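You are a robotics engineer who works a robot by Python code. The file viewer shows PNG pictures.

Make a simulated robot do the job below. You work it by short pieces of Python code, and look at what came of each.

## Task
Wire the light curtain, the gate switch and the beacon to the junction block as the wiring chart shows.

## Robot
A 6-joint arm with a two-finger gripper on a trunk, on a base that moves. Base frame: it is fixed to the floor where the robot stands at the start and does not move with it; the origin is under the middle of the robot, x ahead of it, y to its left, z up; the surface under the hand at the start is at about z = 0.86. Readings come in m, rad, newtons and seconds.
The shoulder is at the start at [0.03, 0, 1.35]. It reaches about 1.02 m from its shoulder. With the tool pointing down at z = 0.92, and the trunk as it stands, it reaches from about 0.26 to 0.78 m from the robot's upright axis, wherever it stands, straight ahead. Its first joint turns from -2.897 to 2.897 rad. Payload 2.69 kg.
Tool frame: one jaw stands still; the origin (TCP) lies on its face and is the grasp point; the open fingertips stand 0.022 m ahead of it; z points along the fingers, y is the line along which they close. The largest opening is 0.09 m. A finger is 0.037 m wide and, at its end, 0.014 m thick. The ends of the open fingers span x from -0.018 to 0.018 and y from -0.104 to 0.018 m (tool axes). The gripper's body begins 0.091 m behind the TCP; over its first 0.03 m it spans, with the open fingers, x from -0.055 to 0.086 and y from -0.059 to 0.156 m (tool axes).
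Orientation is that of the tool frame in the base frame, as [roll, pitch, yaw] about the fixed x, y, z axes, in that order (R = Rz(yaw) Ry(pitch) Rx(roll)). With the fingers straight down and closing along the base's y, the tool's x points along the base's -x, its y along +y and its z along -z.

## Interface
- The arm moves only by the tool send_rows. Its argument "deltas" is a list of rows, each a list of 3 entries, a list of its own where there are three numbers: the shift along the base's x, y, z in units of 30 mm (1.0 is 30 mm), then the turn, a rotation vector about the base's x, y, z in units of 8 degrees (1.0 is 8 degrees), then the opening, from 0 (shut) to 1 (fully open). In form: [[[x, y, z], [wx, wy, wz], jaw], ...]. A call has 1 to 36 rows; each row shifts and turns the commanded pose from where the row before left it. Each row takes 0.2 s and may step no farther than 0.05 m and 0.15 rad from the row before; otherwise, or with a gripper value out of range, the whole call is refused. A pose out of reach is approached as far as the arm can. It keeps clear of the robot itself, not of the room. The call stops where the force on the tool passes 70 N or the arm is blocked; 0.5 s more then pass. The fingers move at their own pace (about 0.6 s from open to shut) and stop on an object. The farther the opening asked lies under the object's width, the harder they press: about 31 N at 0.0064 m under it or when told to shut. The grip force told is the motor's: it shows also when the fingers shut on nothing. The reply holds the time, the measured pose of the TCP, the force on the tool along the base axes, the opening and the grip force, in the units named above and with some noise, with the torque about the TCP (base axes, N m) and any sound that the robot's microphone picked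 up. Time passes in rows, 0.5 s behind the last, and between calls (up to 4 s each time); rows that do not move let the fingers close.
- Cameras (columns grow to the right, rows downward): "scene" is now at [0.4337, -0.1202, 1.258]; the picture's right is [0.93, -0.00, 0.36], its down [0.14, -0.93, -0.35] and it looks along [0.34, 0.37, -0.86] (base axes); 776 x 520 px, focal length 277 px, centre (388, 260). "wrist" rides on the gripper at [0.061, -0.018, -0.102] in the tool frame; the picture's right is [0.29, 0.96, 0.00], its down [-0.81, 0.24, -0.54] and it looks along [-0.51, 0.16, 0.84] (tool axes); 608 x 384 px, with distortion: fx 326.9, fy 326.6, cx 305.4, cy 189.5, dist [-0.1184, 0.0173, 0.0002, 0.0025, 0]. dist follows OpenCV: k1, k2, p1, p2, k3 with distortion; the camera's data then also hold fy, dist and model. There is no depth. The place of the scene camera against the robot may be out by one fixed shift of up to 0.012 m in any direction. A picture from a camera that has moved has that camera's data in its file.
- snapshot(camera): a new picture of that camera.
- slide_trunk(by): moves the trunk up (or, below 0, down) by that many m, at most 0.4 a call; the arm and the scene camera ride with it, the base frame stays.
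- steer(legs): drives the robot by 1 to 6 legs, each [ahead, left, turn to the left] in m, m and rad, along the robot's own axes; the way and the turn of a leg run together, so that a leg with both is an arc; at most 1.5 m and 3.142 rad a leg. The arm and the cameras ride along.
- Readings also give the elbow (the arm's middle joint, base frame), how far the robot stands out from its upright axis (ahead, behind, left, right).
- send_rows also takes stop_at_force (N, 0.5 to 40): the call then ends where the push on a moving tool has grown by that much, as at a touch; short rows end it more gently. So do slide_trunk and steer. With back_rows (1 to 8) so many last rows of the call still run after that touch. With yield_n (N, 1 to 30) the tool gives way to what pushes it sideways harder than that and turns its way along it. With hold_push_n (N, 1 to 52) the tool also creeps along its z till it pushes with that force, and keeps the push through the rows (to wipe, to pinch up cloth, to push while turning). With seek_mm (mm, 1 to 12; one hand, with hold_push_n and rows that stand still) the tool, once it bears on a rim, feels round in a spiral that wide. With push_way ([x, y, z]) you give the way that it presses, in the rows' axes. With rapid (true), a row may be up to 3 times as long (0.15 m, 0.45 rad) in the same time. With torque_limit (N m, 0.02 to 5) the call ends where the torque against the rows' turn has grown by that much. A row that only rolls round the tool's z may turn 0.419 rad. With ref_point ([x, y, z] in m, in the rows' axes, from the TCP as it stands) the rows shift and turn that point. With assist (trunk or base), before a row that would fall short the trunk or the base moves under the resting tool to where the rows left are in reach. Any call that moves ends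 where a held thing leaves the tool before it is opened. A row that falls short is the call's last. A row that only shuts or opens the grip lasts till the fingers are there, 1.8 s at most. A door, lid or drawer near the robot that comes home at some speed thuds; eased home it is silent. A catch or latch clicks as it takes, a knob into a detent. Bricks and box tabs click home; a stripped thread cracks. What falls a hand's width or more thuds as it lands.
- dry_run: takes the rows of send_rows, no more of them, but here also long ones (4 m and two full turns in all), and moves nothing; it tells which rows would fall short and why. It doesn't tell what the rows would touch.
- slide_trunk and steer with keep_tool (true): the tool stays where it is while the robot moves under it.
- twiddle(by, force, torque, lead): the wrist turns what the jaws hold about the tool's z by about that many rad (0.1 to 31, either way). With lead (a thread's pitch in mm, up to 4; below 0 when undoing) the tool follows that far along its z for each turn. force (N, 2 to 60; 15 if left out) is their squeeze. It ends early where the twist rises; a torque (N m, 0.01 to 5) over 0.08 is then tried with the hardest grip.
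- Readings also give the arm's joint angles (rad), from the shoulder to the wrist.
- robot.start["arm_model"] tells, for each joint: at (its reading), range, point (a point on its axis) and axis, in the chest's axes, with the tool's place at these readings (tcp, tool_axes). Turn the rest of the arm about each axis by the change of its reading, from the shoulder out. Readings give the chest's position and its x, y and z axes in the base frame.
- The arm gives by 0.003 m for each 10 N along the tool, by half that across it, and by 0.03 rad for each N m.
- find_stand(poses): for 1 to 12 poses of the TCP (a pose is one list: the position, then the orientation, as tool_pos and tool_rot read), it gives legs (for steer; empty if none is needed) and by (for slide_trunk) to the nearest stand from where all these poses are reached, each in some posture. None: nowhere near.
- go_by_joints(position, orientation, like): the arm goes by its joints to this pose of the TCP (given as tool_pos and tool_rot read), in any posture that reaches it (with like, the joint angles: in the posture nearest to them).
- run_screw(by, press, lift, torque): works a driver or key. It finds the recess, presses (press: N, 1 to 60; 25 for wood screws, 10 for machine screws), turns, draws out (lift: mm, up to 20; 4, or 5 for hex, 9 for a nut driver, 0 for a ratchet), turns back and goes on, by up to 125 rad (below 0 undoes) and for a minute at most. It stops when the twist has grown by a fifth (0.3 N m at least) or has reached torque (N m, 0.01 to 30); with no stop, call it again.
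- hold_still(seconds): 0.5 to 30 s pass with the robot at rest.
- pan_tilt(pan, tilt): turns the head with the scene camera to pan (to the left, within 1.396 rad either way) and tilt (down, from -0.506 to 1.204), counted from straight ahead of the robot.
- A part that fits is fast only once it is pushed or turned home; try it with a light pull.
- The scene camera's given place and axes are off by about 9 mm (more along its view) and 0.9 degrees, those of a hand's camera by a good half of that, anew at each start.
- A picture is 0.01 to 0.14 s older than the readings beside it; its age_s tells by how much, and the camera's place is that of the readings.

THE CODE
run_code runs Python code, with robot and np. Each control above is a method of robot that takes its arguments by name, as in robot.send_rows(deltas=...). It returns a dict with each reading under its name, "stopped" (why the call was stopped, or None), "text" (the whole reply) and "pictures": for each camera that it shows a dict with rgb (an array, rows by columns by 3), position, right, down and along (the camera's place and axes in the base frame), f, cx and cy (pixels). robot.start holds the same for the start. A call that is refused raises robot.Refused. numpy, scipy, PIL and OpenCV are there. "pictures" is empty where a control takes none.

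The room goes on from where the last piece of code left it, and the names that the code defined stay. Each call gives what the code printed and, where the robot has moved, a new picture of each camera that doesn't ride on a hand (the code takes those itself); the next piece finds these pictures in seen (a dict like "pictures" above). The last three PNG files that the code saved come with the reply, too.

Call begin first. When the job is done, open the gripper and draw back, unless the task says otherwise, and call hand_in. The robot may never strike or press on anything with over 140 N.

Request:
begin()

```text
The code runs in /workdir/runs/start0.
time: 0.0
tool_pos: [0.3991, -0.2754, 1.1855]
tool_rot: [3.141, -0.002, -3.141]
wrist_force: [-0.3, -0.5, -0.7]
ft_torque: [0.02, -0.01, 0.05]
grip_width: 0.0902
finger_force: 0.1
joint angles: [0.644, 0.424, 0.0, 2.082, 0.0, 0.632, -0.644]
elbow: [0.1906, -0.1207, 1.7056]
trunk travel left (down, up): [-0.419, 0.121]
robot x, y, heading: [-0.0007, 0.0006, -0.003]
stands out: [0.468, 0.27, 0.27, 0.383]
chest position: [0.0027, -0.0023, 1.3506]
chest axes: [[1.0, 0.0, -0.0023], [0.0, 1.0, 0.0014], [0.0023, -0.0014, 1.0]]
head pan, tilt: [-0.374, -0.382]
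at 0 s; pictures: scene
```

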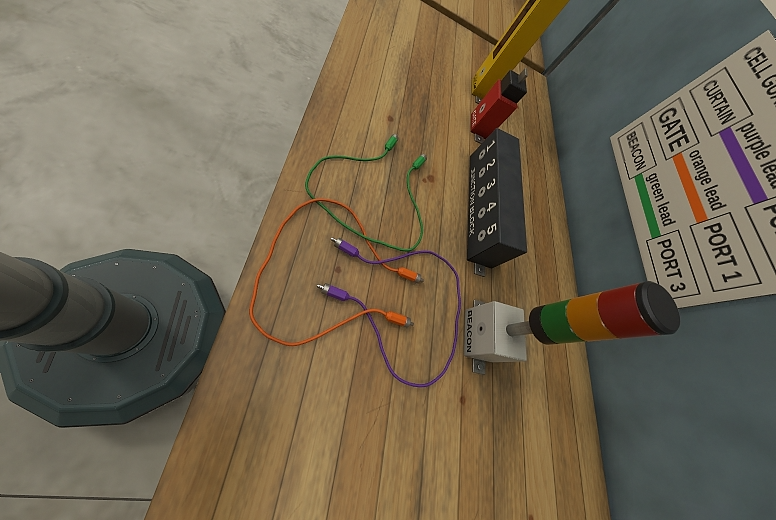

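```python
import numpy as np, cv2
from PIL import Image
s=robot.start
for k,v in s.items():
    if k!='pictures': print(k, v)
for k,p in s['pictures'].items():
    print(k,{a:(b if a!='rgb' else b.shape) for a,b in p.items()})
r=robot.snapshot(camera='wrist')
print(r['text'])
p=r['pictures']['wrist']
print({a:(b if a!='rgb' else b.shape) for a,b in p.items()})
Image.fromarray(p['rgb']).save('w.png')
Image.fromarray(s['pictures']['scene']['rgb']).resize((1552,1040),Image.LANCZOS).save('s.png')
```

```text
stopped None
text time: 0.0
tool_pos: [0.3991, -0.2754, 1.1855]
tool_rot: [3.141, -0.002, -3.141]
wrist_force: [-0.3, -0.5, -0.7]
ft_torque: [0.02, -0.01, 0.05]
grip_width: 0.0902
finger_force: 0.1
joint angles: [0.644, 0.424, 0.0, 2.082, 0.0, 0.632, -0.644]
elbow: [0.1906, -0.1207, 1.7056]
trunk travel left (down, up): [-0.419, 0.121]
robot x, y, heading: [-0.0007, 0.0006, -0.003]
stands out: [0.468, 0.27, 0.27, 0.383]
chest position: [0.0027, -0.0023, 1.3506]
chest axes: [[1.0, 0.0, -0.0023], [0.0, 1.0, 0.0014], [0.0023, -0.0014, 1.0]]
head pan, tilt: [-0.374, -0.382]
time 0.0
tool_pos [0.3991, -0.2754, 1.1855]
tool_rot [3.141, -0.002, -3.141]
wrist_force [-0.3, -0.5, -0.7]
ft_torque [0.02, -0.01, 0.05]
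grip_width 0.0902
finger_force 0.1
joint angles [0.644, 0.424, 0.0, 2.082, 0.0, 0.632, -0.644]
elbow [0.1906, -0.1207, 1.7056]
trunk travel left (down, up) [-0.419, 0.121]
robot x, y, heading [-0.0007, 0.0006, -0.003]
stands out [0.468, 0.27, 0.27, 0.383]
chest position [0.0027, -0.0023, 1.3506]
chest axes [[1.0, 0.0, -0.0023], [0.0, 1.0, 0.0014], [0.0023, -0.0014, 1.0]]
head pan, tilt [-0.374, -0.382]
arm_model {'at': [0.64403, 0.42481, 0.0, 2.08288, 0.00052, 0.63251, -0.64455], 'range': [[-2.86234, 2.86234], [-1.46608, 2.05949], [0.0, 0.0], [0.03491, 2.56563], [-2.86234, 2.86234], [-2.00713, 2.00713], [-3.00197, 3.00197]], 'point': [[0.0273, 0.0017, -0.1724], [0.0269, 0.0019, 0.0007], [0.0668, -0.028, 0.1117], [0.1886, -0.1195, 0.3545], [0.271, -0.1814, 0.2817], [0.3921, -0.2722, 0.077], [0.3923, -0.2724, 0.007]], 'axis': [[0.0023, -0.0014, -1.0], [0.6004, 0.7997, 0.0002], [0.0, 0.0, 0.0], [0.6004, 0.7997, 0.0002], [0.4756, -0.3568, -0.8041], [0.6008, 0.7994, 0.0006], [0.0036, -0.002, -1.0]], 'slides': [False, False, False, False, False, False, False], 'tcp': [0.3929, -0.2727, -0.161], 'tool_axes': [[-1.0, -0.0001, -0.0036], [-0.0001, 1.0, -0.002], [0.0036, -0.002, -1.0]]}
scene {'position': array([ 0.4337, -0.1202,  1.258 ]), 'right': array([ 9.317e-01, -2.000e-04,  3.633e-01]), 'down': array([ 0.1357, -0.9274, -0.3485]), 'along': array([ 0.337,  0.374, -0.864]), 'f': 277.1, 'cx': 388.0, 'cy': 260.0, 'age_s': 0.023, 'rgb': (520, 776, 3)}
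wrist {'position': array([ 0.3379, -0.2937,  1.2879]), 'right': array([-0.2876,  0.9578,  0.0015]), 'down': array([0.8095, 0.2422, 0.5349]), 'along': array([ 0.5119,  0.155 , -0.8449]), 'f': 326.9, 'cx': 305.4, 'cy': 189.5, 'fy': 326.6, 'dist': array([-0.1184,  0.0173,  0.0002,  0.0025,  0.    ]), 'model': 'radial', 'age_s': 0.041, 'rgb': (384, 608, 3)}
taken
{'position': array([ 0.3379, -0.2937,  1.2879]), 'right': array([-0.2876,  0.9578,  0.0015]), 'down': array([0.8095, 0.2422, 0.5349]), 'along': array([ 0.5119,  0.155 , -0.8449]), 'f': 326.9, 'cx': 305.4, 'cy': 189.5, 'fy': 326.6, 'dist': array([-0.1184,  0.0173,  0.0002,  0.0025,  0.    ]), 'model': 'radial', 'age_s': 0.041, 'rgb': (384, 608, 3)}
at 0 s; pictures: w.png, s.png
```

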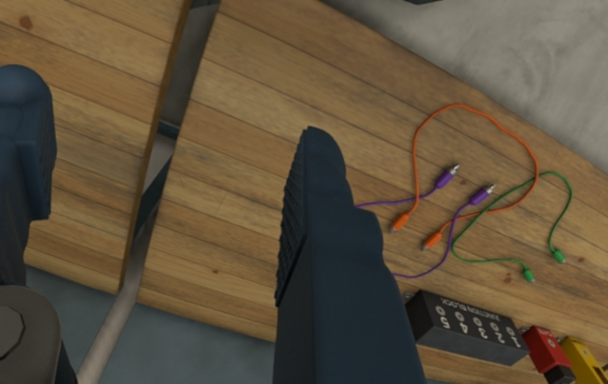

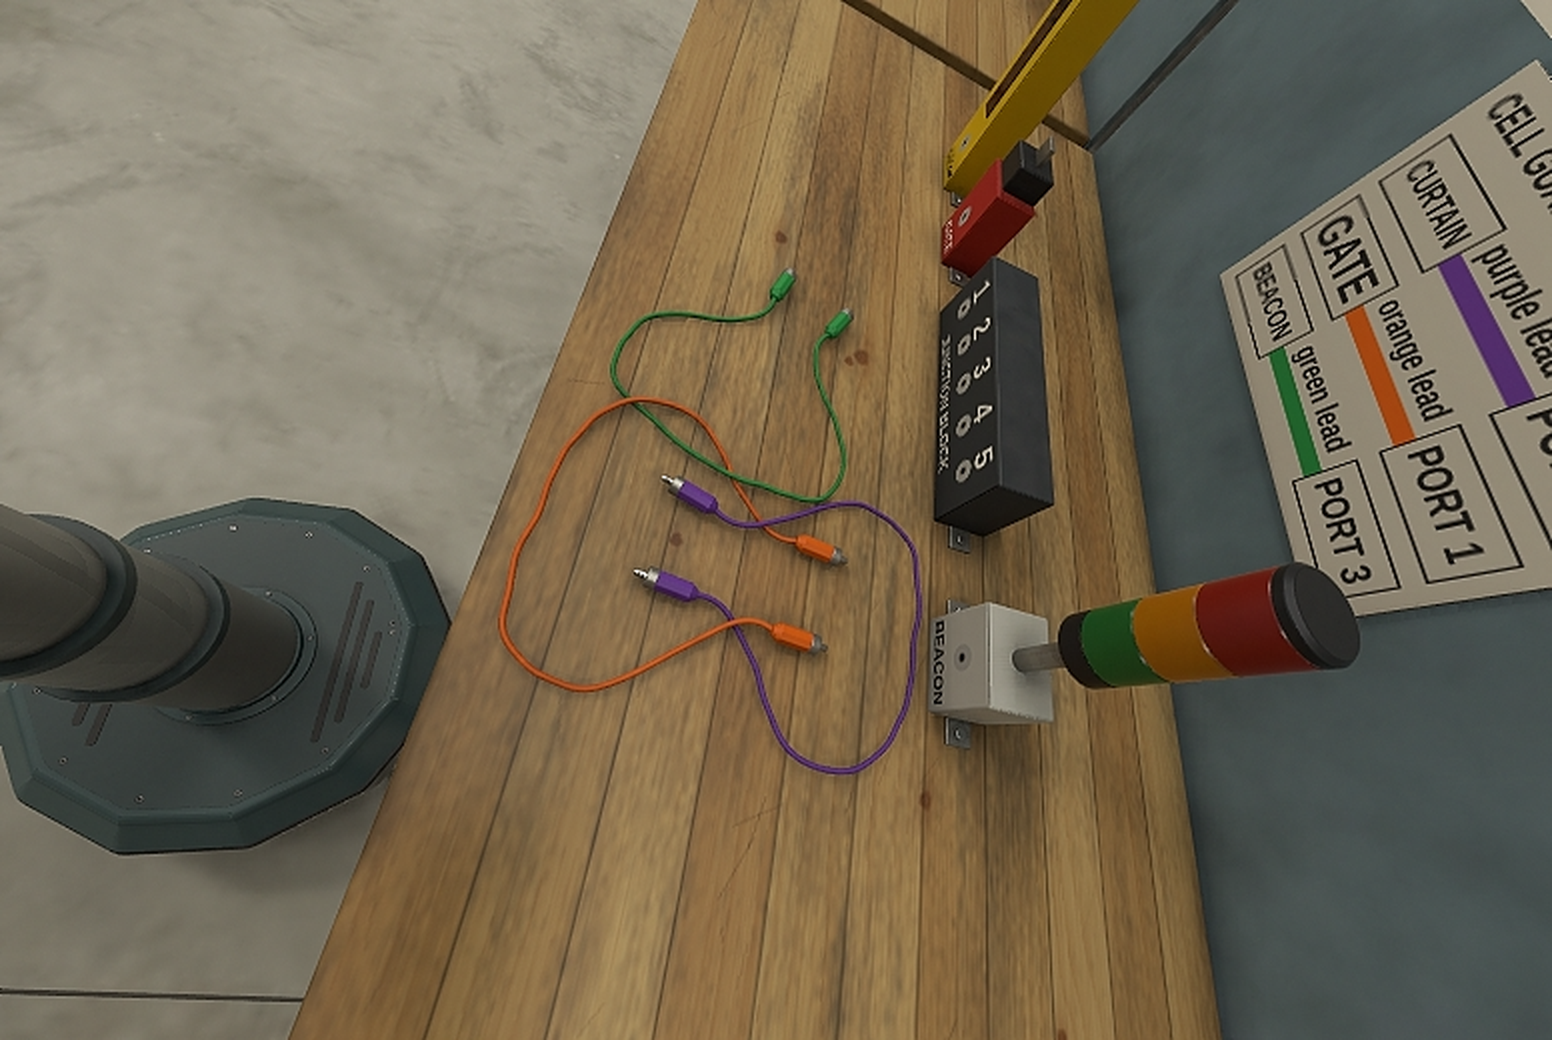

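```python
from scipy.spatial.transform import Rotation as Rot
np.set_printoptions(precision=4,suppress=True)
def ray(p,u,v):
    if 'dist' in p:
        K=np.array([[p['f'],0,p['cx']],[0,p['fy'],p['cy']],[0,0,1]])
        x,y=cv2.undistortPointsIter(np.array([[[u,v]]],float),K,np.array(p['dist']),None,None,(3,50,1e-9))[0,0]
    else:
        x,y=(u-p['cx'])/p['f'],(v-p['cy'])/p['f']
    d=np.array(p['along'])+x*np.array(p['right'])+y*np.array(p['down'])
    return np.array(p['position']),d/np.linalg.norm(d)
def onplane(p,u,v,val,ax=2):
    o,d=ray(p,u,v); return o+d*(val-o[ax])/d[ax]
def proj(p,X):
    X=np.atleast_2d(X)-p['position']
    c=np.stack([X@p['right'],X@p['down'],X@p['along']],1)
    x,y=c[:,0]/c[:,2],c[:,1]/c[:,2]
    if 'dist' in p:
        k1,k2,p1,p2,k3=p['dist']; r2=x*x+y*y; g=1+k1*r2+k2*r2**2+k3*r2**3
        x,y=x*g+2*p1*x*y+p2*(r2+2*x*x), y*g+p1*(r2+2*y*y)+2*p2*x*y
    return np.stack([p['cx']+p['f']*x,p['cy']+p.get('fy',p['f'])*y],1)
def tri(obs):
    A=np.zeros((3,3));b=np.zeros(3)
    rs=[ray(*o) for o in obs]
    for o,d in rs:
        M=np.eye(3)-np.outer(d,d);A+=M;b+=M@o
    X=np.linalg.solve(A,b)
    return X,[np.linalg.norm(np.cross(X-o,d)) for o,d in rs]
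def save(p,name,sc=2,box=None):
    im=Image.fromarray(p['rgb'])
    if box is not None: im=im.crop(box)
    im.resize((int(im.width*sc),int(im.height*sc)),Image.LANCZOS).save(name)
S0=s['pictures']['scene']; W0=p
for n,(u,v) in dict(g1=(391,143),g2=(419,162),p1=(348,248),p2=(337,293),o1=(408,274),o2=(397,319),jb_l=(467,259),jb_1=(470,160),bea=(465,355),edge=(245,270),wall=(580,330)).items():
    print(n,onplane(S0,u,v,0.865))
r=robot.pan_tilt(pan=-0.374,tilt=-0.5)
print(r['text'])
print({a:(b if a!='rgb' else b.shape) for a,b in r['pictures']['scene'].items()} if r['pictures'] else None)
```

```text
g1 [0.5934 0.3018 0.865 ]
g2 [0.6544 0.2738 0.865 ]
p1 [0.5194 0.0604 0.865 ]
p2 [ 0.5071 -0.0137  0.865 ]
o1 [0.6226 0.0301 0.865 ]
o2 [ 0.6018 -0.0453  0.865 ]
jb_l [0.7454 0.0751 0.865 ]
jb_1 [0.785  0.3213 0.865 ]
bea [ 0.7198 -0.0953  0.865 ]
edge [0.3824 0.0056 0.865 ]
wall [ 1.0043 -0.0419  0.865 ]
time: 1.1
tool_pos: [0.3994, -0.2756, 1.1852]
tool_rot: [3.139, -0.002, -3.141]
wrist_force: [-0.3, -0.5, -0.4]
ft_torque: [-0.02, -0.01, 0.0]
grip_width: 0.0902
finger_force: 0.1
joint angles: [0.644, 0.426, 0.0, 2.08, 0.002, 0.634, -0.646]
elbow: [0.1931, -0.1233, 1.7027]
trunk travel left (down, up): [-0.419, 0.121]
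robot x, y, heading: [-0.0007, 0.0006, -0.003]
stands out: [0.466, 0.27, 0.27, 0.384]
chest position: [0.0027, -0.0023, 1.3506]
chest axes: [[1.0, 0.0, -0.0023], [0.0, 1.0, 0.0014], [0.0023, -0.0014, 1.0]]
head pan, tilt: [-0.374, -0.499]
None
at 1 s; pictures: scene
```

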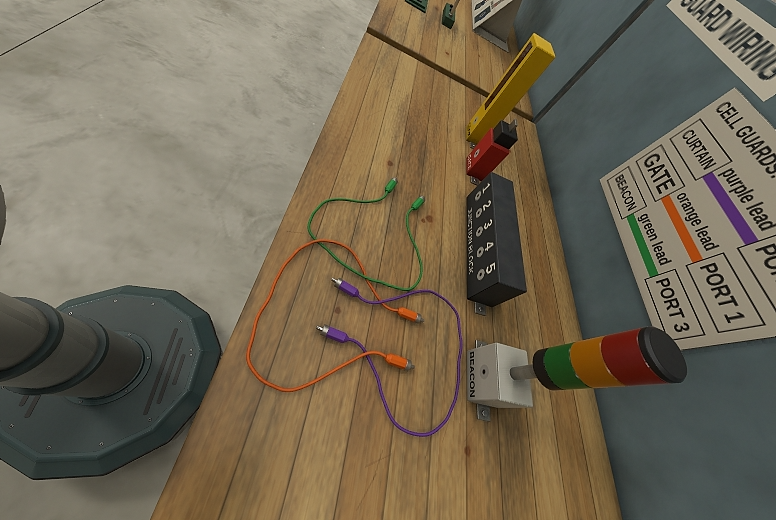

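```python
print({a:(b if a!='rgb' else b.shape) for a,b in seen['scene'].items()})
r=robot.pan_tilt(pan=-0.9,tilt=-0.3)
p=robot.snapshot(camera='scene')['pictures']['scene']
print({a:(b if a!='rgb' else b.shape) for a,b in p.items()})
save(p,'s.png')
```

```text
{'position': array([ 0.431 , -0.1096,  1.2655]), 'right': array([ 0.9321, -0.0005,  0.3623]), 'down': array([ 0.1734, -0.8773, -0.4475]), 'along': array([ 0.3181,  0.4799, -0.8176]), 'f': 277.1, 'cx': 388.0, 'cy': 260.0, 'age_s': 0.041, 'rgb': (520, 776, 3)}
{'position': array([ 0.4788, -0.1285,  1.2846]), 'right': array([ 0.6231, -0.0014,  0.7821]), 'down': array([ 0.2328, -0.9543, -0.1872]), 'along': array([ 0.7467,  0.2987, -0.5943]), 'f': 277.1, 'cx': 388.0, 'cy': 260.0, 'age_s': 0.029, 'rgb': (520, 776, 3)}
at 2 s; pictures: scene, s.png
```

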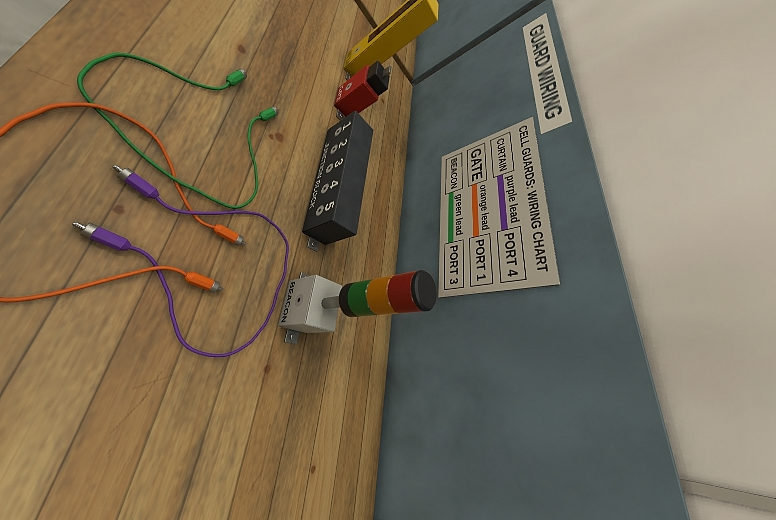

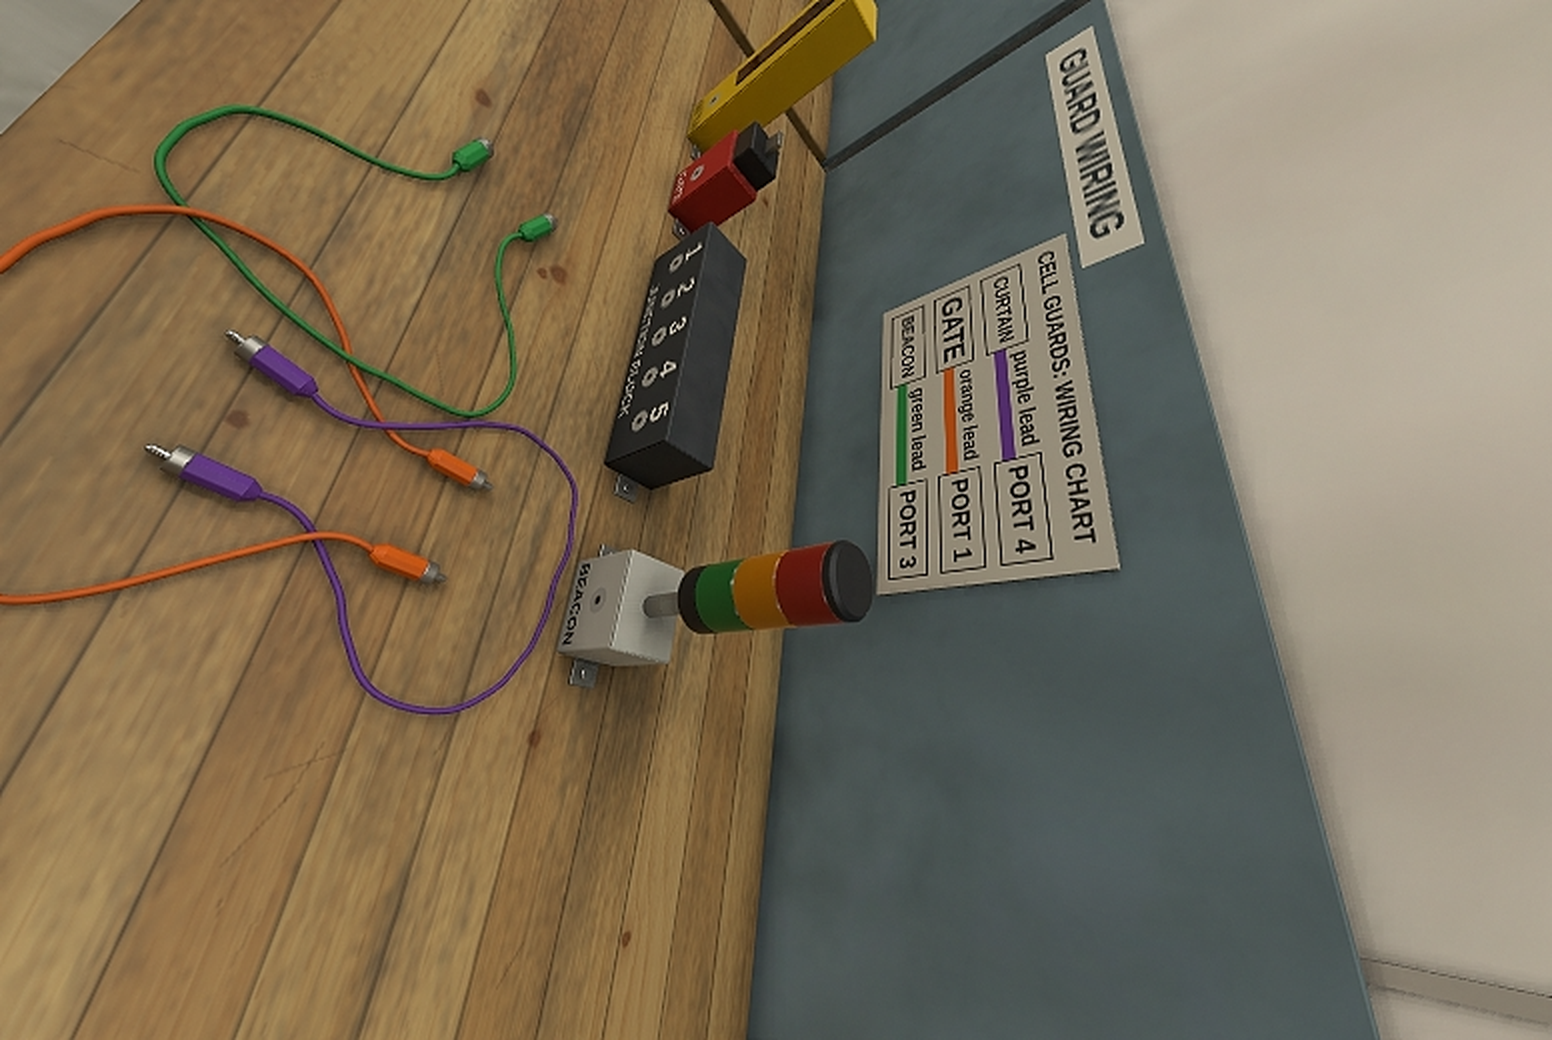

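```python
S1=p
last={}
def upd(r):
    global last
    if 'tool_pos' in r: last=r
    return r
def Rof(r): return Rot.from_euler('xyz',r['tool_rot'])
def brief(r):
    print('t',r['time'],'pos',np.array(r['tool_pos']),'rot',np.array(r['tool_rot']),'F',r['wrist_force'],'T',r['ft_torque'],'w',r['grip_width'],'ff',r['finger_force'],'stopped',r['stopped'])
def snap(cam='wrist'):
    return robot.snapshot(camera=cam)['pictures'][cam]
r=upd(robot.steer(legs=[[0.04,0.2,0.0]]))
print(r['text'])
r=upd(robot.pan_tilt(pan=-0.5,tilt=-0.3))
print(r['text'])
print(r.keys())
```

```text
time: 4.5
tool_pos: [0.4369, -0.0759, 1.1845]
tool_rot: [3.139, -0.002, -3.141]
wrist_force: [-0.3, 0.7, -1.1]
ft_torque: [-0.06, 0.0, -0.04]
grip_width: 0.0902
finger_force: 0.1
joint angles: [0.644, 0.426, 0.0, 2.082, 0.0, 0.634, -0.644]
elbow: [0.2298, 0.0792, 1.7048]
trunk travel left (down, up): [-0.419, 0.121]
robot x, y, heading: [0.0434, 0.1993, 0.001]
stands out: [0.488, 0.27, 0.27, 0.383]
chest position: [0.0434, 0.1994, 1.3497]
chest axes: [[1.0, -0.0003, -0.0023], [0.0003, 1.0, 0.0011], [0.0023, -0.0011, 1.0]]
head pan, tilt: [-0.901, -0.302]
time: 5.7
tool_pos: [0.4388, -0.0769, 1.1854]
tool_rot: [3.139, -0.002, -3.141]
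wrist_force: [0.7, -0.1, 0.5]
ft_torque: [-0.02, 0.02, -0.03]
grip_width: 0.0902
finger_force: 0.0
joint angles: [0.644, 0.426, 0.0, 2.082, 0.002, 0.634, -0.644]
elbow: [0.2323, 0.0809, 1.7035]
trunk travel left (down, up): [-0.419, 0.121]
robot x, y, heading: [0.0434, 0.1991, 0.001]
stands out: [0.475, 0.27, 0.27, 0.383]
chest position: [0.0414, 0.199, 1.3484]
chest axes: [[1.0, -0.0004, -0.0023], [0.0004, 1.0, 0.0014], [0.0023, -0.0014, 1.0]]
head pan, tilt: [-0.499, -0.3]
dict_keys(['stopped', 'text', 'time', 'tool_pos', 'tool_rot', 'wrist_force', 'ft_torque', 'grip_width', 'finger_force', 'joint angles', 'elbow', 'trunk travel left (down, up)', 'robot x, y, heading', 'stands out', 'chest position', 'chest axes', 'head pan, tilt', 'pictures'])
at 6 s; pictures: scene
```

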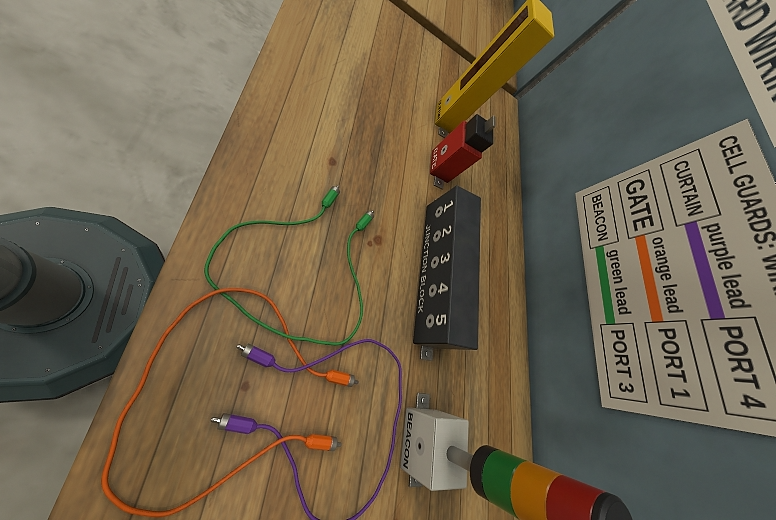

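```python
S2=seen['scene']
print({a:(b if a!='rgb' else b.shape) for a,b in S2.items()})
for i in range(5):
    r=upd(robot.hold_still(seconds=0.5)); brief(r); print(r['chest position'],r['robot x, y, heading'])
jaw=1.0
def mkrows(dp,rv,jw,step=0.03,astep=0.12,nmin=1):
    n=int(max(nmin,np.ceil(np.linalg.norm(dp)/step),np.ceil(np.linalg.norm(rv)/astep)))
    return [[list(map(float,dp/n/0.03)),list(map(float,rv/n/np.radians(8))),float(jw)] for _ in range(n)]
def Z(jw): return [[0,0,0],[0,0,0],float(jw)]
def move(pos=None,R=None,jw=None,step=0.03,astep=0.12,hold=0,quiet=False,**kw):
    global jaw
    if jw is not None: jaw=jw
    dp=np.zeros(3) if pos is None else np.array(pos,float)-np.array(last['tool_pos'])
    rv=np.zeros(3) if R is None else (R*Rof(last).inv()).as_rotvec()
    return rel(dp,rv,step=step,astep=astep,hold=hold,quiet=quiet,**kw)
def rel(dp=(0,0,0),rv=(0,0,0),jw=None,step=0.03,astep=0.12,hold=0,quiet=False,**kw):
    global jaw
    if jw is not None: jaw=jw
    rows=mkrows(np.array(dp,float),np.array(rv,float),jaw,step,astep)+[Z(jaw)]*hold
    while rows:
        r=upd(robot.send_rows(deltas=rows[:36],**kw)); rows=rows[36:]
        if r['stopped']: break
    if not quiet: brief(r)
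    return r
R0=Rot.from_euler('xyz',[np.pi,0,np.pi])
def ori(yaw=0,tilt=0):
    # tilt>0: fingers lean toward the heading (yaw) direction
    return Rot.from_euler('z',yaw,degrees=True)*Rot.from_euler('y',-tilt,degrees=True)*R0
print(ori(0,30).as_matrix())
r=move([0.48,0.05,1.10],R0)
print(r['text'])
p=snap(); save(p,'w.png'); W1=p
q=snap('scene'); print(q['position'])
```

```text
{'position': array([0.487 , 0.072 , 1.2587]), 'right': array([ 0.8792, -0.0011,  0.4765]), 'down': array([ 0.1407, -0.9548, -0.2617]), 'along': array([ 0.4553,  0.2971, -0.8393]), 'f': 277.1, 'cx': 388.0, 'cy': 260.0, 'age_s': 0.033, 'rgb': (520, 776, 3)}
t 6.2 pos [ 0.4388 -0.0769  1.1854] rot [ 3.139 -0.002 -3.141] F [0.0, -0.2, -0.2] T [0.0, -0.04, -0.01] w 0.0902 ff 0.1 stopped None
[0.0414, 0.199, 1.3484] [0.0434, 0.1991, 0.001]
t 6.7 pos [ 0.4388 -0.0768  1.1854] rot [ 3.139 -0.002 -3.141] F [-0.7, 0.6, 0.2] T [0.01, -0.01, 0.01] w 0.0902 ff 0.1 stopped None
[0.0414, 0.1991, 1.3484] [0.0434, 0.1992, 0.001]
t 7.2 pos [ 0.4388 -0.0768  1.1854] rot [ 3.139 -0.002 -3.141] F [-0.6, -0.1, -0.1] T [0.02, 0.01, 0.0] w 0.0902 ff 0.1 stopped None
[0.0414, 0.1991, 1.3484] [0.0434, 0.1992, 0.001]
t 7.8 pos [ 0.4388 -0.0768  1.1854] rot [ 3.139 -0.002 -3.141] F [0.0, 0.2, -0.4] T [-0.02, 0.0, 0.01] w 0.0902 ff 0.0 stopped None
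[0.0414, 0.199, 1.3484] [0.0434, 0.1991, 0.001]
t 8.3 pos [ 0.4388 -0.0769  1.1854] rot [ 3.139 -0.002 -3.141] F [-0.5, 0.5, 0.0] T [0.03, -0.03, -0.03] w 0.0902 ff 0.1 stopped None
[0.0414, 0.199, 1.3484] [0.0434, 0.1991, 0.001]
[[-0.866  0.     0.5  ]
 [ 0.     1.     0.   ]
 [-0.5    0.    -0.866]]
t 10.5 pos [0.4789 0.0542 1.1007] rot [ 3.139 -0.002 -3.141] F [-0.2, -0.7, 1.5] T [-0.02, -0.01, -0.02] w 0.0902 ff 0.0 stopped None
time: 10.5
tool_pos: [0.4789, 0.0542, 1.1007]
tool_rot: [3.139, -0.002, -3.141]
wrist_force: [-0.2, -0.7, 1.5]
ft_torque: [-0.02, -0.01, -0.02]
grip_width: 0.0902
finger_force: 0.0
joint angles: [0.346, 0.569, 0.0, 2.18, 0.002, 0.393, -0.347]
elbow: [0.3079, 0.1145, 1.6704]
joints allow a turn about the tool's z of: [3.316, -2.618]
trunk travel left (down, up): [-0.419, 0.121]
robot x, y, heading: [0.0434, 0.1992, 0.001]
stands out: [0.516, 0.27, 0.27, 0.27]
chest position: [0.0439, 0.1981, 1.3494]
chest axes: [[1.0, -0.0003, -0.0027], [0.0003, 1.0, 0.0008], [0.0027, -0.0008, 1.0]]
head pan, tilt: [-0.499, -0.3]
[0.5282 0.2009 1.1736]
at 11 s; pictures: scene, w.png
```

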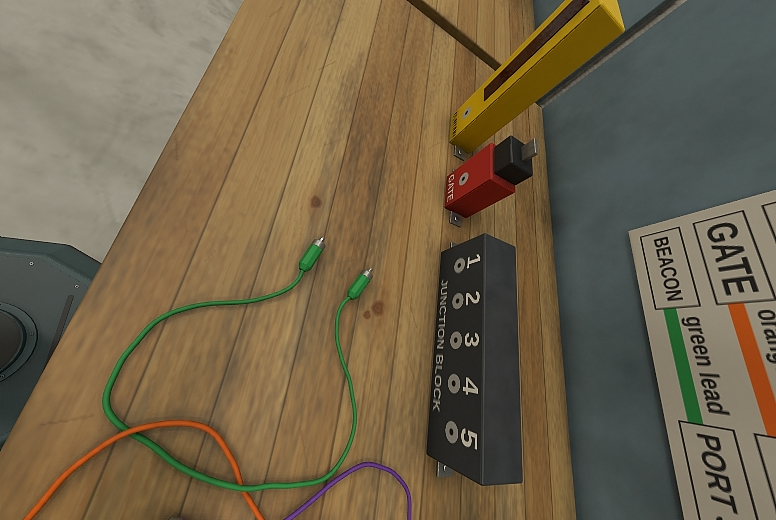

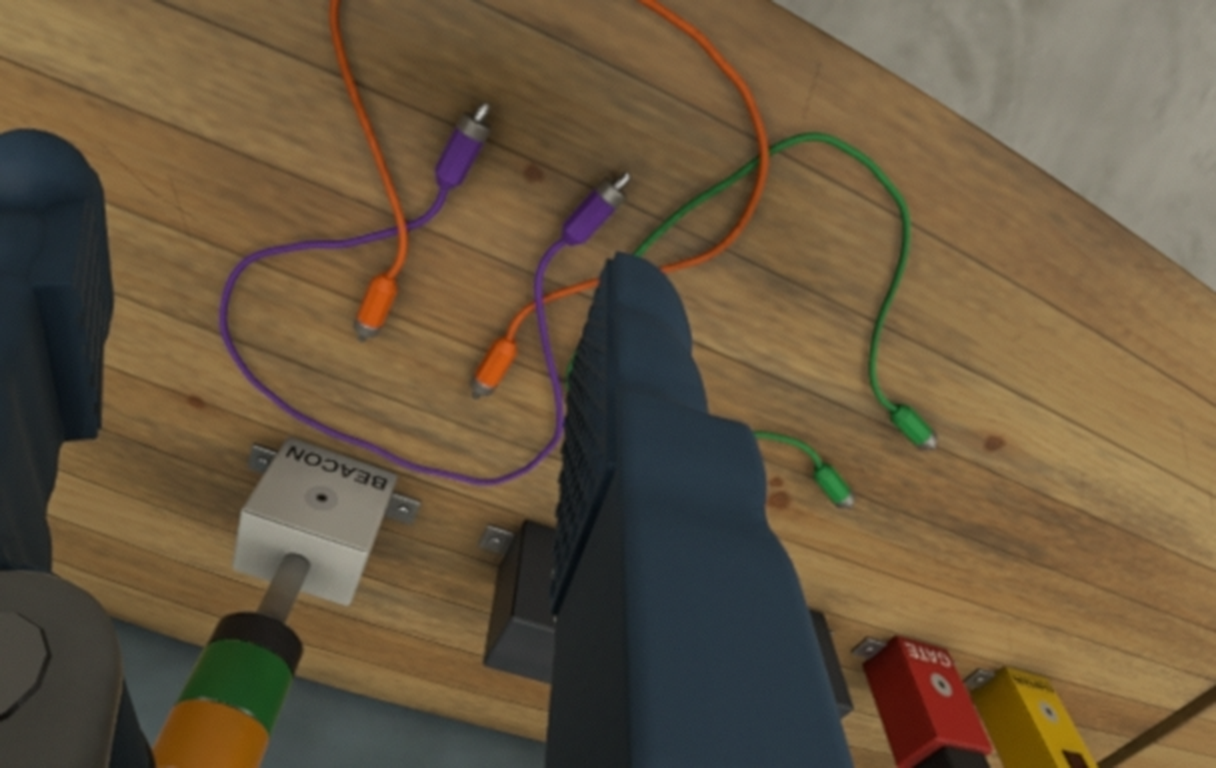

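```python
S3=seen['scene']
def toolcam(p,r=None):
    r=r or last
    R=Rof(r).inv()
    return R.apply(p['position']-np.array(r['tool_pos'])),R.apply(p['right']),R.apply(p['down']),R.apply(p['along'])
print(toolcam(S3))
ims=[]
for pan,tilt in [(0,0.0),(-0.5,0.5),(0,0.5),(0.5,0.5)]:
    r=upd(robot.pan_tilt(pan=pan,tilt=tilt)); q=snap('scene'); print(pan,tilt,r['head pan, tilt'],r['stopped'],toolcam(q), proj(q,r['tool_pos']))
    ims.append(q['rgb'])
Image.fromarray(np.vstack([np.hstack(ims[:2]),np.hstack(ims[2:])])).save('m.png')
```

```text
(array([-0.0492,  0.1469, -0.0726]), array([-0.8783, -0.0003, -0.4781]), array([-0.1405, -0.9557,  0.2587]), array([-0.457 ,  0.2945,  0.8394]))
0 0.0 [0.0, 0.0] None (array([-0.0003,  0.1141, -0.0476]), array([-1.    , -0.0008, -0.0001]), array([ 0.0008, -1.    , -0.0009]), array([-0.0001, -0.0009,  1.    ])) [[386.9185 922.6309]]
-0.5 0.5 [-0.497, 0.497] None (array([-0.0541,  0.0562, -0.0635]), array([-0.8785, -0.0004, -0.4777]), array([ 0.229 , -0.878 , -0.4204]), array([-0.4192, -0.4787,  0.7714])) [[-17.3823 442.713 ]]
0 0.5 [0.0, 0.497] None (array([-0.0002,  0.0562, -0.0497]), array([-1.    , -0.0008, -0.0008]), array([ 0.0011, -0.8781, -0.4786]), array([-0.0004, -0.4786,  0.8781])) [[387.1    360.6414]]
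0.5 0.5 [0.497, 0.497] None (array([ 0.0536,  0.0563, -0.0632]), array([-0.8792, -0.0012,  0.4765]), array([-0.2269, -0.8782, -0.4208]), array([ 0.419 , -0.4782,  0.7719])) [[790.1309 441.962 ]]
at 16 s; pictures: scene, m.png
```

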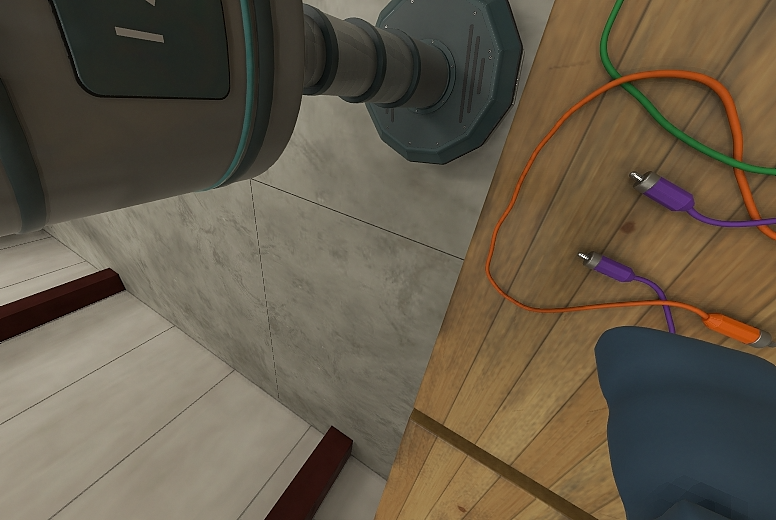

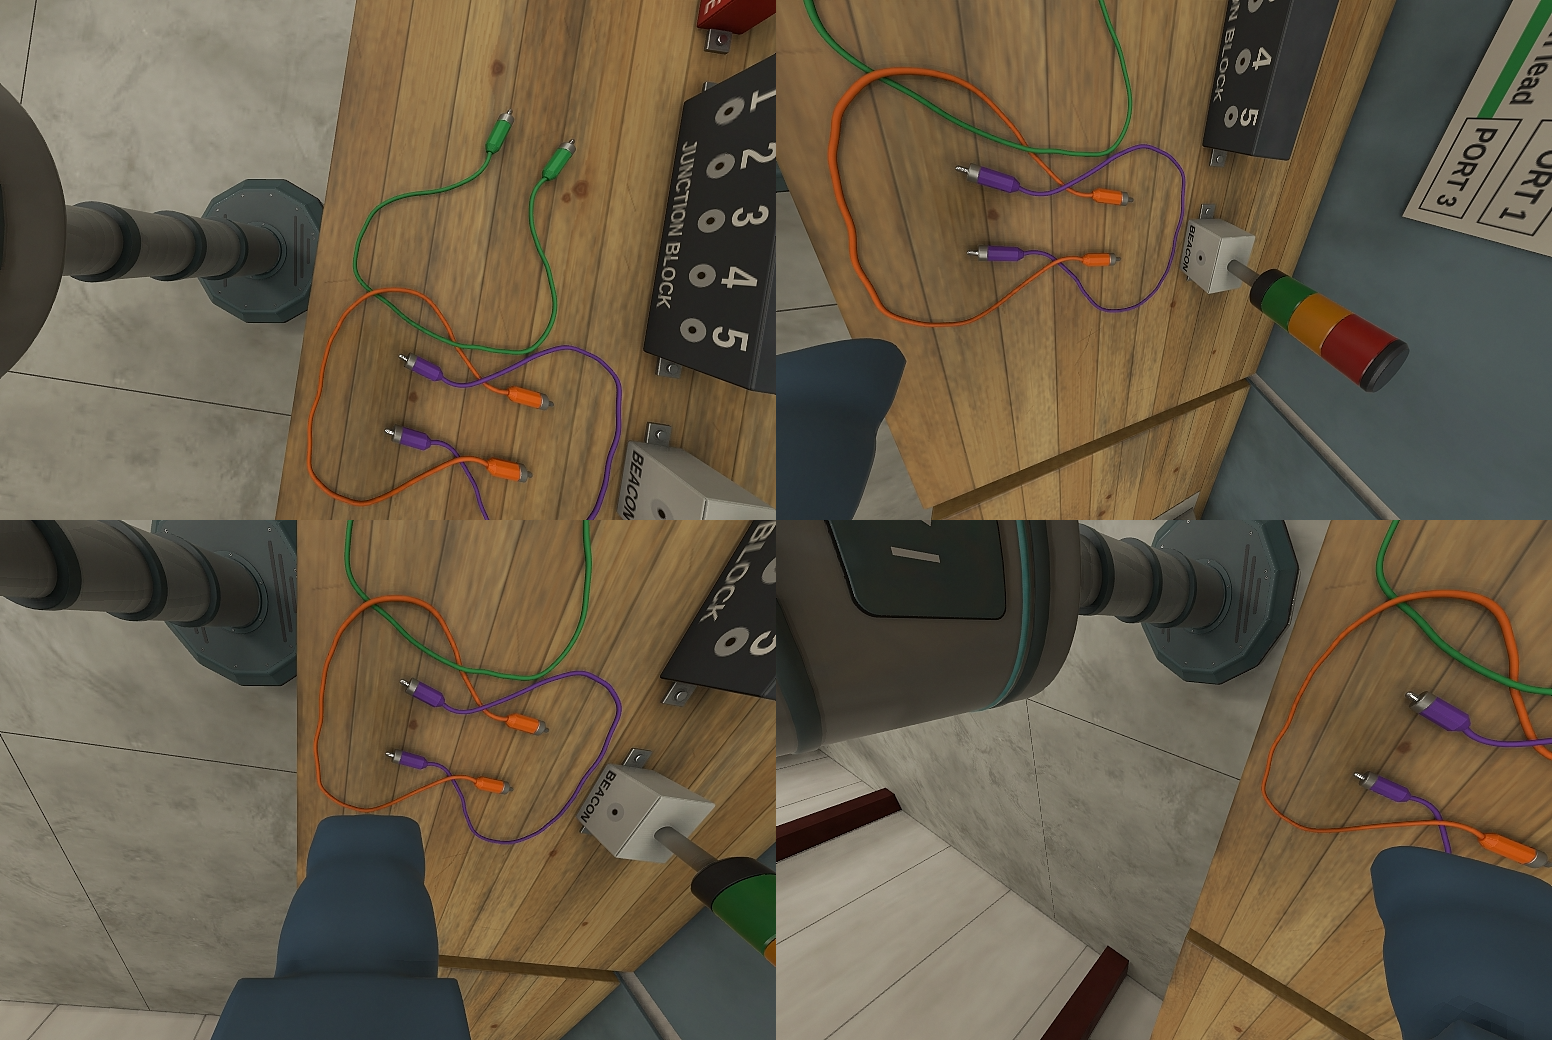

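```python
r=upd(robot.pan_tilt(pan=-0.15,tilt=0.4))
views=[]
def grab(tag=''):
    r=upd(robot.hold_still(seconds=0.5))
    w=snap('wrist'); sc=snap('scene')
    v=dict(tag=tag,pos=np.array(r['tool_pos']),R=Rof(r),w=w,s=sc,r=r)
    views.append(v); return v
def show(v,name='m.png'):
    a=v['s']['rgb']; b=cv2.resize(v['w']['rgb'],(823,520),interpolation=cv2.INTER_CUBIC)
    Image.fromarray(np.hstack([a,b])).save(name)
v=grab(); print(toolcam(v['s']),toolcam(v['w']))
move([0.58,0.15,1.02],ori(-8,25)); v=grab(); show(v,'a.png')
move([0.60,0.30,1.02],ori(-8,25)); v=grab(); show(v,'b.png')
move([0.62,0.42,1.00],ori(-8,25)); v=grab(); show(v,'c.png')
print(last['text'])
```

```text
(array([-0.0176,  0.0674, -0.0483]), array([-0.9885, -0.0007, -0.1511]), array([ 0.0596, -0.9206, -0.386 ]), array([-0.1388, -0.3905,  0.91  ])) (array([ 0.061 , -0.0184, -0.102 ]), array([0.2876, 0.9578, 0.0009]), array([-0.8085,  0.2432, -0.5359]), array([-0.5134,  0.1533,  0.8443]))
t 19.3 pos [0.533 0.103 1.06 ] rot [-3.128  0.226  3.072] F [0.3, 0.1, 0.3] T [0.02, -0.01, -0.01] w 0.0902 ff 0.0 stopped None
t 20.8 pos [0.539  0.1208 1.0549] rot [-3.125  0.239  3.069] F [-0.1, -0.1, -0.1] T [0.02, 0.0, 0.02] w 0.0902 ff 0.0 stopped None
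t 24.6 pos [0.62   0.4186 1.0016] rot [3.141 0.436 3.001] F [0.5, -0.4, -0.8] T [-0.01, 0.01, 0.03] w 0.0902 ff 0.1 stopped None
time: 25.1
tool_pos: [0.6201, 0.4189, 1.0016]
tool_rot: [3.141, 0.436, 3.001]
wrist_force: [-0.1, -0.2, 0.4]
mean force: [0.18, 0.22, 0.14]
ft_torque: [-0.02, -0.02, -0.01]
grip_width: 0.0902
finger_force: 0.0
joint angles: [-0.478, 0.925, 0.0, 1.897, 1.384, -0.253, -0.805]
elbow: [0.3782, 0.362, 1.5659]
trunk travel left (down, up): [-0.419, 0.121]
robot x, y, heading: [0.0434, 0.1992, 0.001]
stands out: [0.611, 0.27, 0.344, 0.27]
chest position: [0.0442, 0.2027, 1.3493]
chest axes: [[1.0, -0.0004, -0.0032], [0.0004, 1.0, -0.0014], [0.0032, 0.0014, 1.0]]
head pan, tilt: [-0.152, 0.4]
at 25 s; pictures: scene, a.png, b.png, c.png
```

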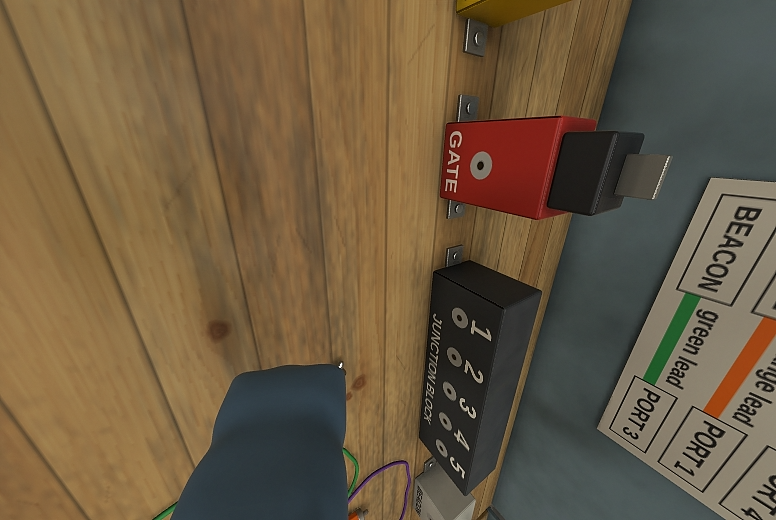

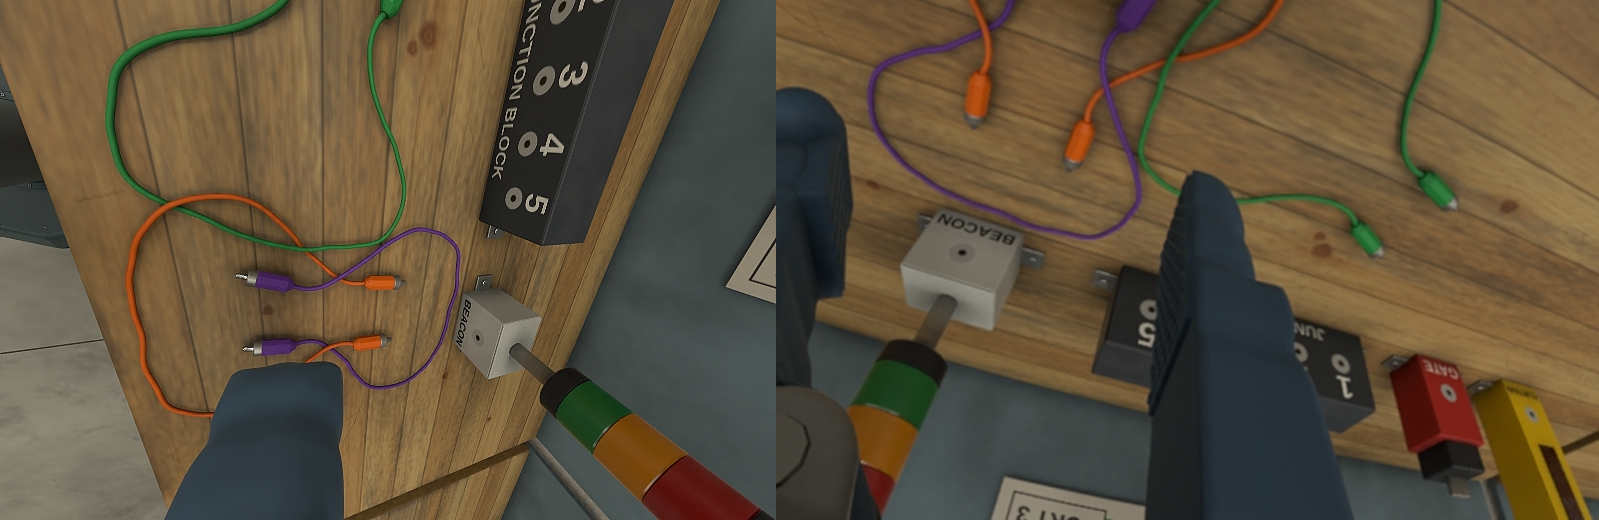

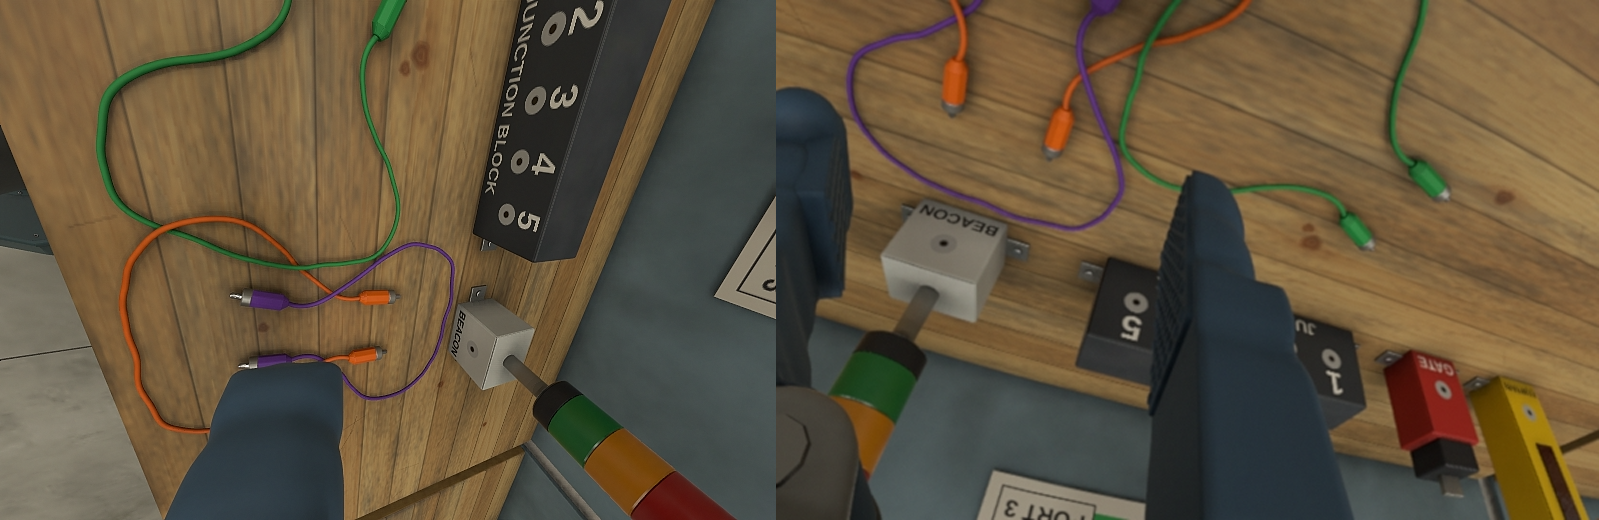

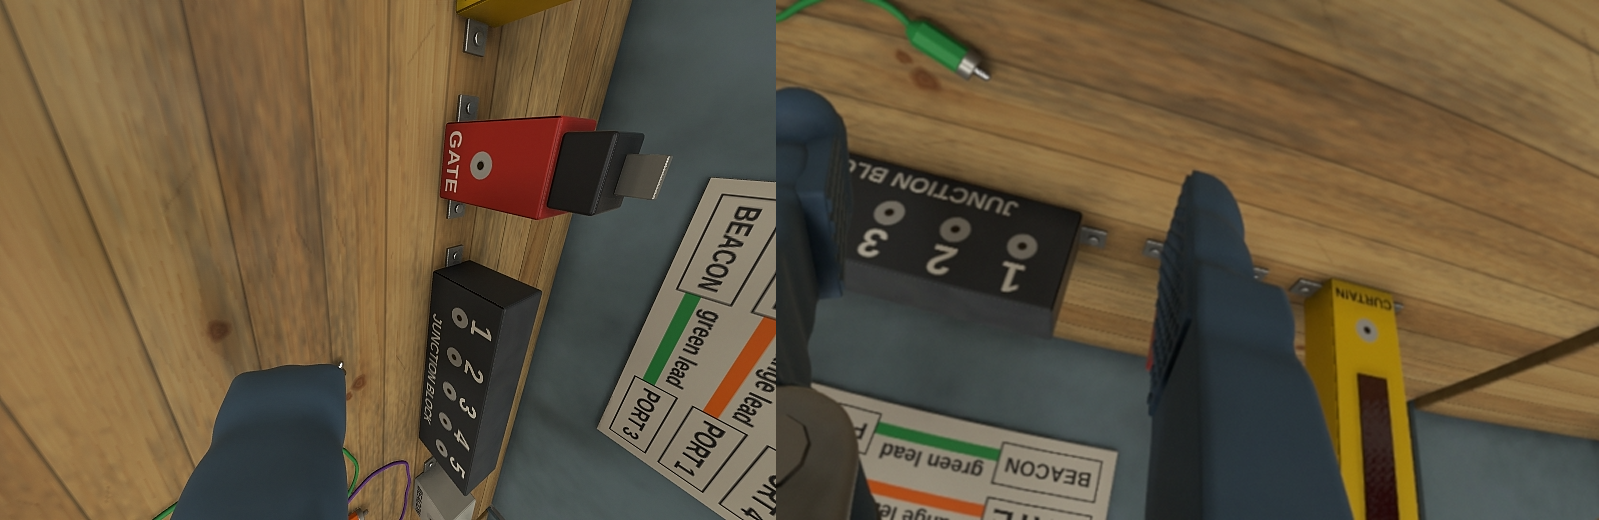

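```python
AM=robot.start['arm_model']
from scipy.optimize import least_squares
def fk(q,chest):
    R=np.eye(3); t=np.zeros(3); pts=[]
    for i in range(7):
        a=np.array(AM['axis'][i]); pt=np.array(AM['point'][i])
        pts.append(R@pt+t+chest)
        if np.linalg.norm(a)<0.5: continue
        Ri=Rot.from_rotvec(a/np.linalg.norm(a)*(q[i]-AM['at'][i])).as_matrix()
        t=t+R@(pt-Ri@pt); R=R@Ri
    return R@np.array(AM['tcp'])+t+chest, Rot.from_matrix(R@np.array(AM['tool_axes']).T), pts
def ik(pos,R,chest,q0):
    idx=[0,1,3,4,5,6]
    def f(x):
        q=np.zeros(7); q[idx]=x; p,Rr,_=fk(q,chest)
        return np.r_[p-pos,0.2*(Rr*R.inv()).as_rotvec()]
    s_=least_squares(f,np.array(q0)[idx]); q=np.zeros(7); q[idx]=s_.x
    return q,np.linalg.norm(s_.fun)
p_,R_,_=fk(last['joint angles'],np.array(last['chest position'])); print(p_,R_.as_euler('xyz'))
for cz in [1.35,1.15,1.05,0.97]:
    print(cz)
    for pos,yaw,tilt in [((0.70,-0.06,0.9),-8,25),((0.73,0.18,0.9),-8,25),((0.78,0.52,0.9),-8,25),((0.6,0.3,0.88),60,25),((0.52,0.06,0.88),150,25),((0.52,0.06,0.88),150,0),((0.6,0.0,0.88),-20,25)]:
        az=np.arctan2(pos[1]-0.2,pos[0]-0.04)
        q,e=ik(np.array(pos),ori(yaw,tilt),np.array([0.044,0.2,cz]),[-az,0.6,0,1.8,0,0.6,az-np.radians(yaw)])
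        print('  ',pos,yaw,tilt,q.round(2),round(e,4))
std=('time','tool_pos','tool_rot','wrist_force','ft_torque','grip_width','finger_force','joint angles','elbow','trunk travel','robot x','stands out','chest','head pan','joints allow')
def brief(r):
    print('t',r['time'],'pos',np.array(r['tool_pos']),'rot',np.array(r['tool_rot']),'F',r['wrist_force'],'T',r['ft_torque'],'w',r['grip_width'],'ff',r['finger_force'],'q',np.round(r['joint angles'],2).tolist(),'stopped',r['stopped'])
    for l in r['text'].split('\n'):
        if not l.startswith(std): print('   >',l)
```

```text
[0.619  0.4217 1.0052] [3.1405 0.4429 3.0001]
1.35
   (0.7, -0.06, 0.9) -8 25 [ 0.44  1.25  0.    1.48 -1.55 -0.12  1.27] 0.0
   (0.73, 0.18, 0.9) -8 25 [ 0.01  1.22  0.    1.57  0.55 -0.1  -0.44] 0.0
   (0.78, 0.52, 0.9) -8 25 [-0.5   1.45  0.    0.93 -0.58  0.47  1.13] 0.0
   (0.6, 0.3, 0.88) 60 25 [-0.02  1.2   0.    1.82 -1.29 -0.39  0.3 ] 0.0
   (0.52, 0.06, 0.88) 150 25 [ 0.34  1.28  0.    1.5   0.11  0.8  -3.05] 0.0
   (0.52, 0.06, 0.88) 150 0 [ 0.31  1.14  0.    1.88  0.01  0.13 -2.93] 0.0
   (0.6, 0.0, 0.88) -20 25 [ 0.37  1.19  0.    1.86 -0.03 -0.34  0.01] 0.0
1.15
   (0.7, -0.06, 0.9) -8 25 [ 0.44  0.84  0.    1.66  0.52  0.26 -0.77] 0.0
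   (0.73, 0.18, 0.9) -8 25 [ 0.01  0.8   0.    1.75 -0.32  0.16  0.43] 0.0
   (0.78, 0.52, 0.9) -8 25 [-0.5   1.06  0.    1.17 -0.46  0.6   0.98] 0.0
   (0.6, 0.3, 0.88) 60 25 [-0.02  0.73  0.    2.02  1.2   0.4  -2.15] 0.0
   (0.52, 0.06, 0.88) 150 25 [ 0.34  0.86  0.    1.71  0.09  1.01 -3.03] 0.0
   (0.52, 0.06, 0.88) 150 0 [ 0.31  0.67  0.    2.05  0.    0.42 -2.93] 0.0
   (0.6, 0.0, 0.88) -20 25 [ 0.37  0.72  0.    2.06 -0.12 -0.07  0.1 ] 0.0
1.05
   (0.7, -0.06, 0.9) -8 25 [ 0.44  0.68  0.    1.65  0.31  0.42 -0.56] 0.0
   (0.73, 0.18, 0.9) -8 25 [ 0.01  0.63  0.    1.74 -0.15  0.34  0.26] 0.0
   (0.78, 0.52, 0.9) -8 25 [-0.5   0.93  0.    1.15 -0.38  0.74  0.88] 0.0
   (0.6, 0.3, 0.88) 60 25 [-0.02  0.52  0.    2.02  0.84  0.51 -1.75] 0.0
   (0.52, 0.06, 0.88) 150 25 [ 0.34  0.68  0.    1.71  0.08  1.18 -3.01] 0.0
   (0.52, 0.06, 0.88) 150 0 [ 0.31  0.47  0.    2.04  0.    0.64 -2.92] 0.0
   (0.6, 0.0, 0.88) -20 25 [ 0.37  0.5   0.    2.07  0.06  0.14 -0.08] 0.0
0.97
   (0.7, -0.06, 0.9) -8 25 [ 0.44  0.57  0.    1.59  0.23  0.57 -0.47] 0.0
   (0.73, 0.18, 0.9) -8 25 [ 0.01  0.52  0.    1.69 -0.11  0.51  0.21] 0.0
   (0.78, 0.52, 0.9) -8 25 [-0.5   0.85  0.    1.08 -0.33  0.88  0.81] 0.0
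   (0.6, 0.3, 0.88) 60 25 [-0.02  0.38  0.    1.98  0.64  0.65 -1.52] 0.0
   (0.52, 0.06, 0.88) 150 25 [ 0.34  0.56  0.    1.67  0.08  1.34 -3.  ] 0.0
   (0.52, 0.06, 0.88) 150 0 [ 0.31  0.33  0.    1.98  0.    0.83 -2.92] 0.0
   (0.6, 0.0, 0.88) -20 25 [ 0.37  0.36  0.    2.02  0.03  0.33 -0.04] 0.0
at 25 s; pictures: none, as the robot has not moved
```

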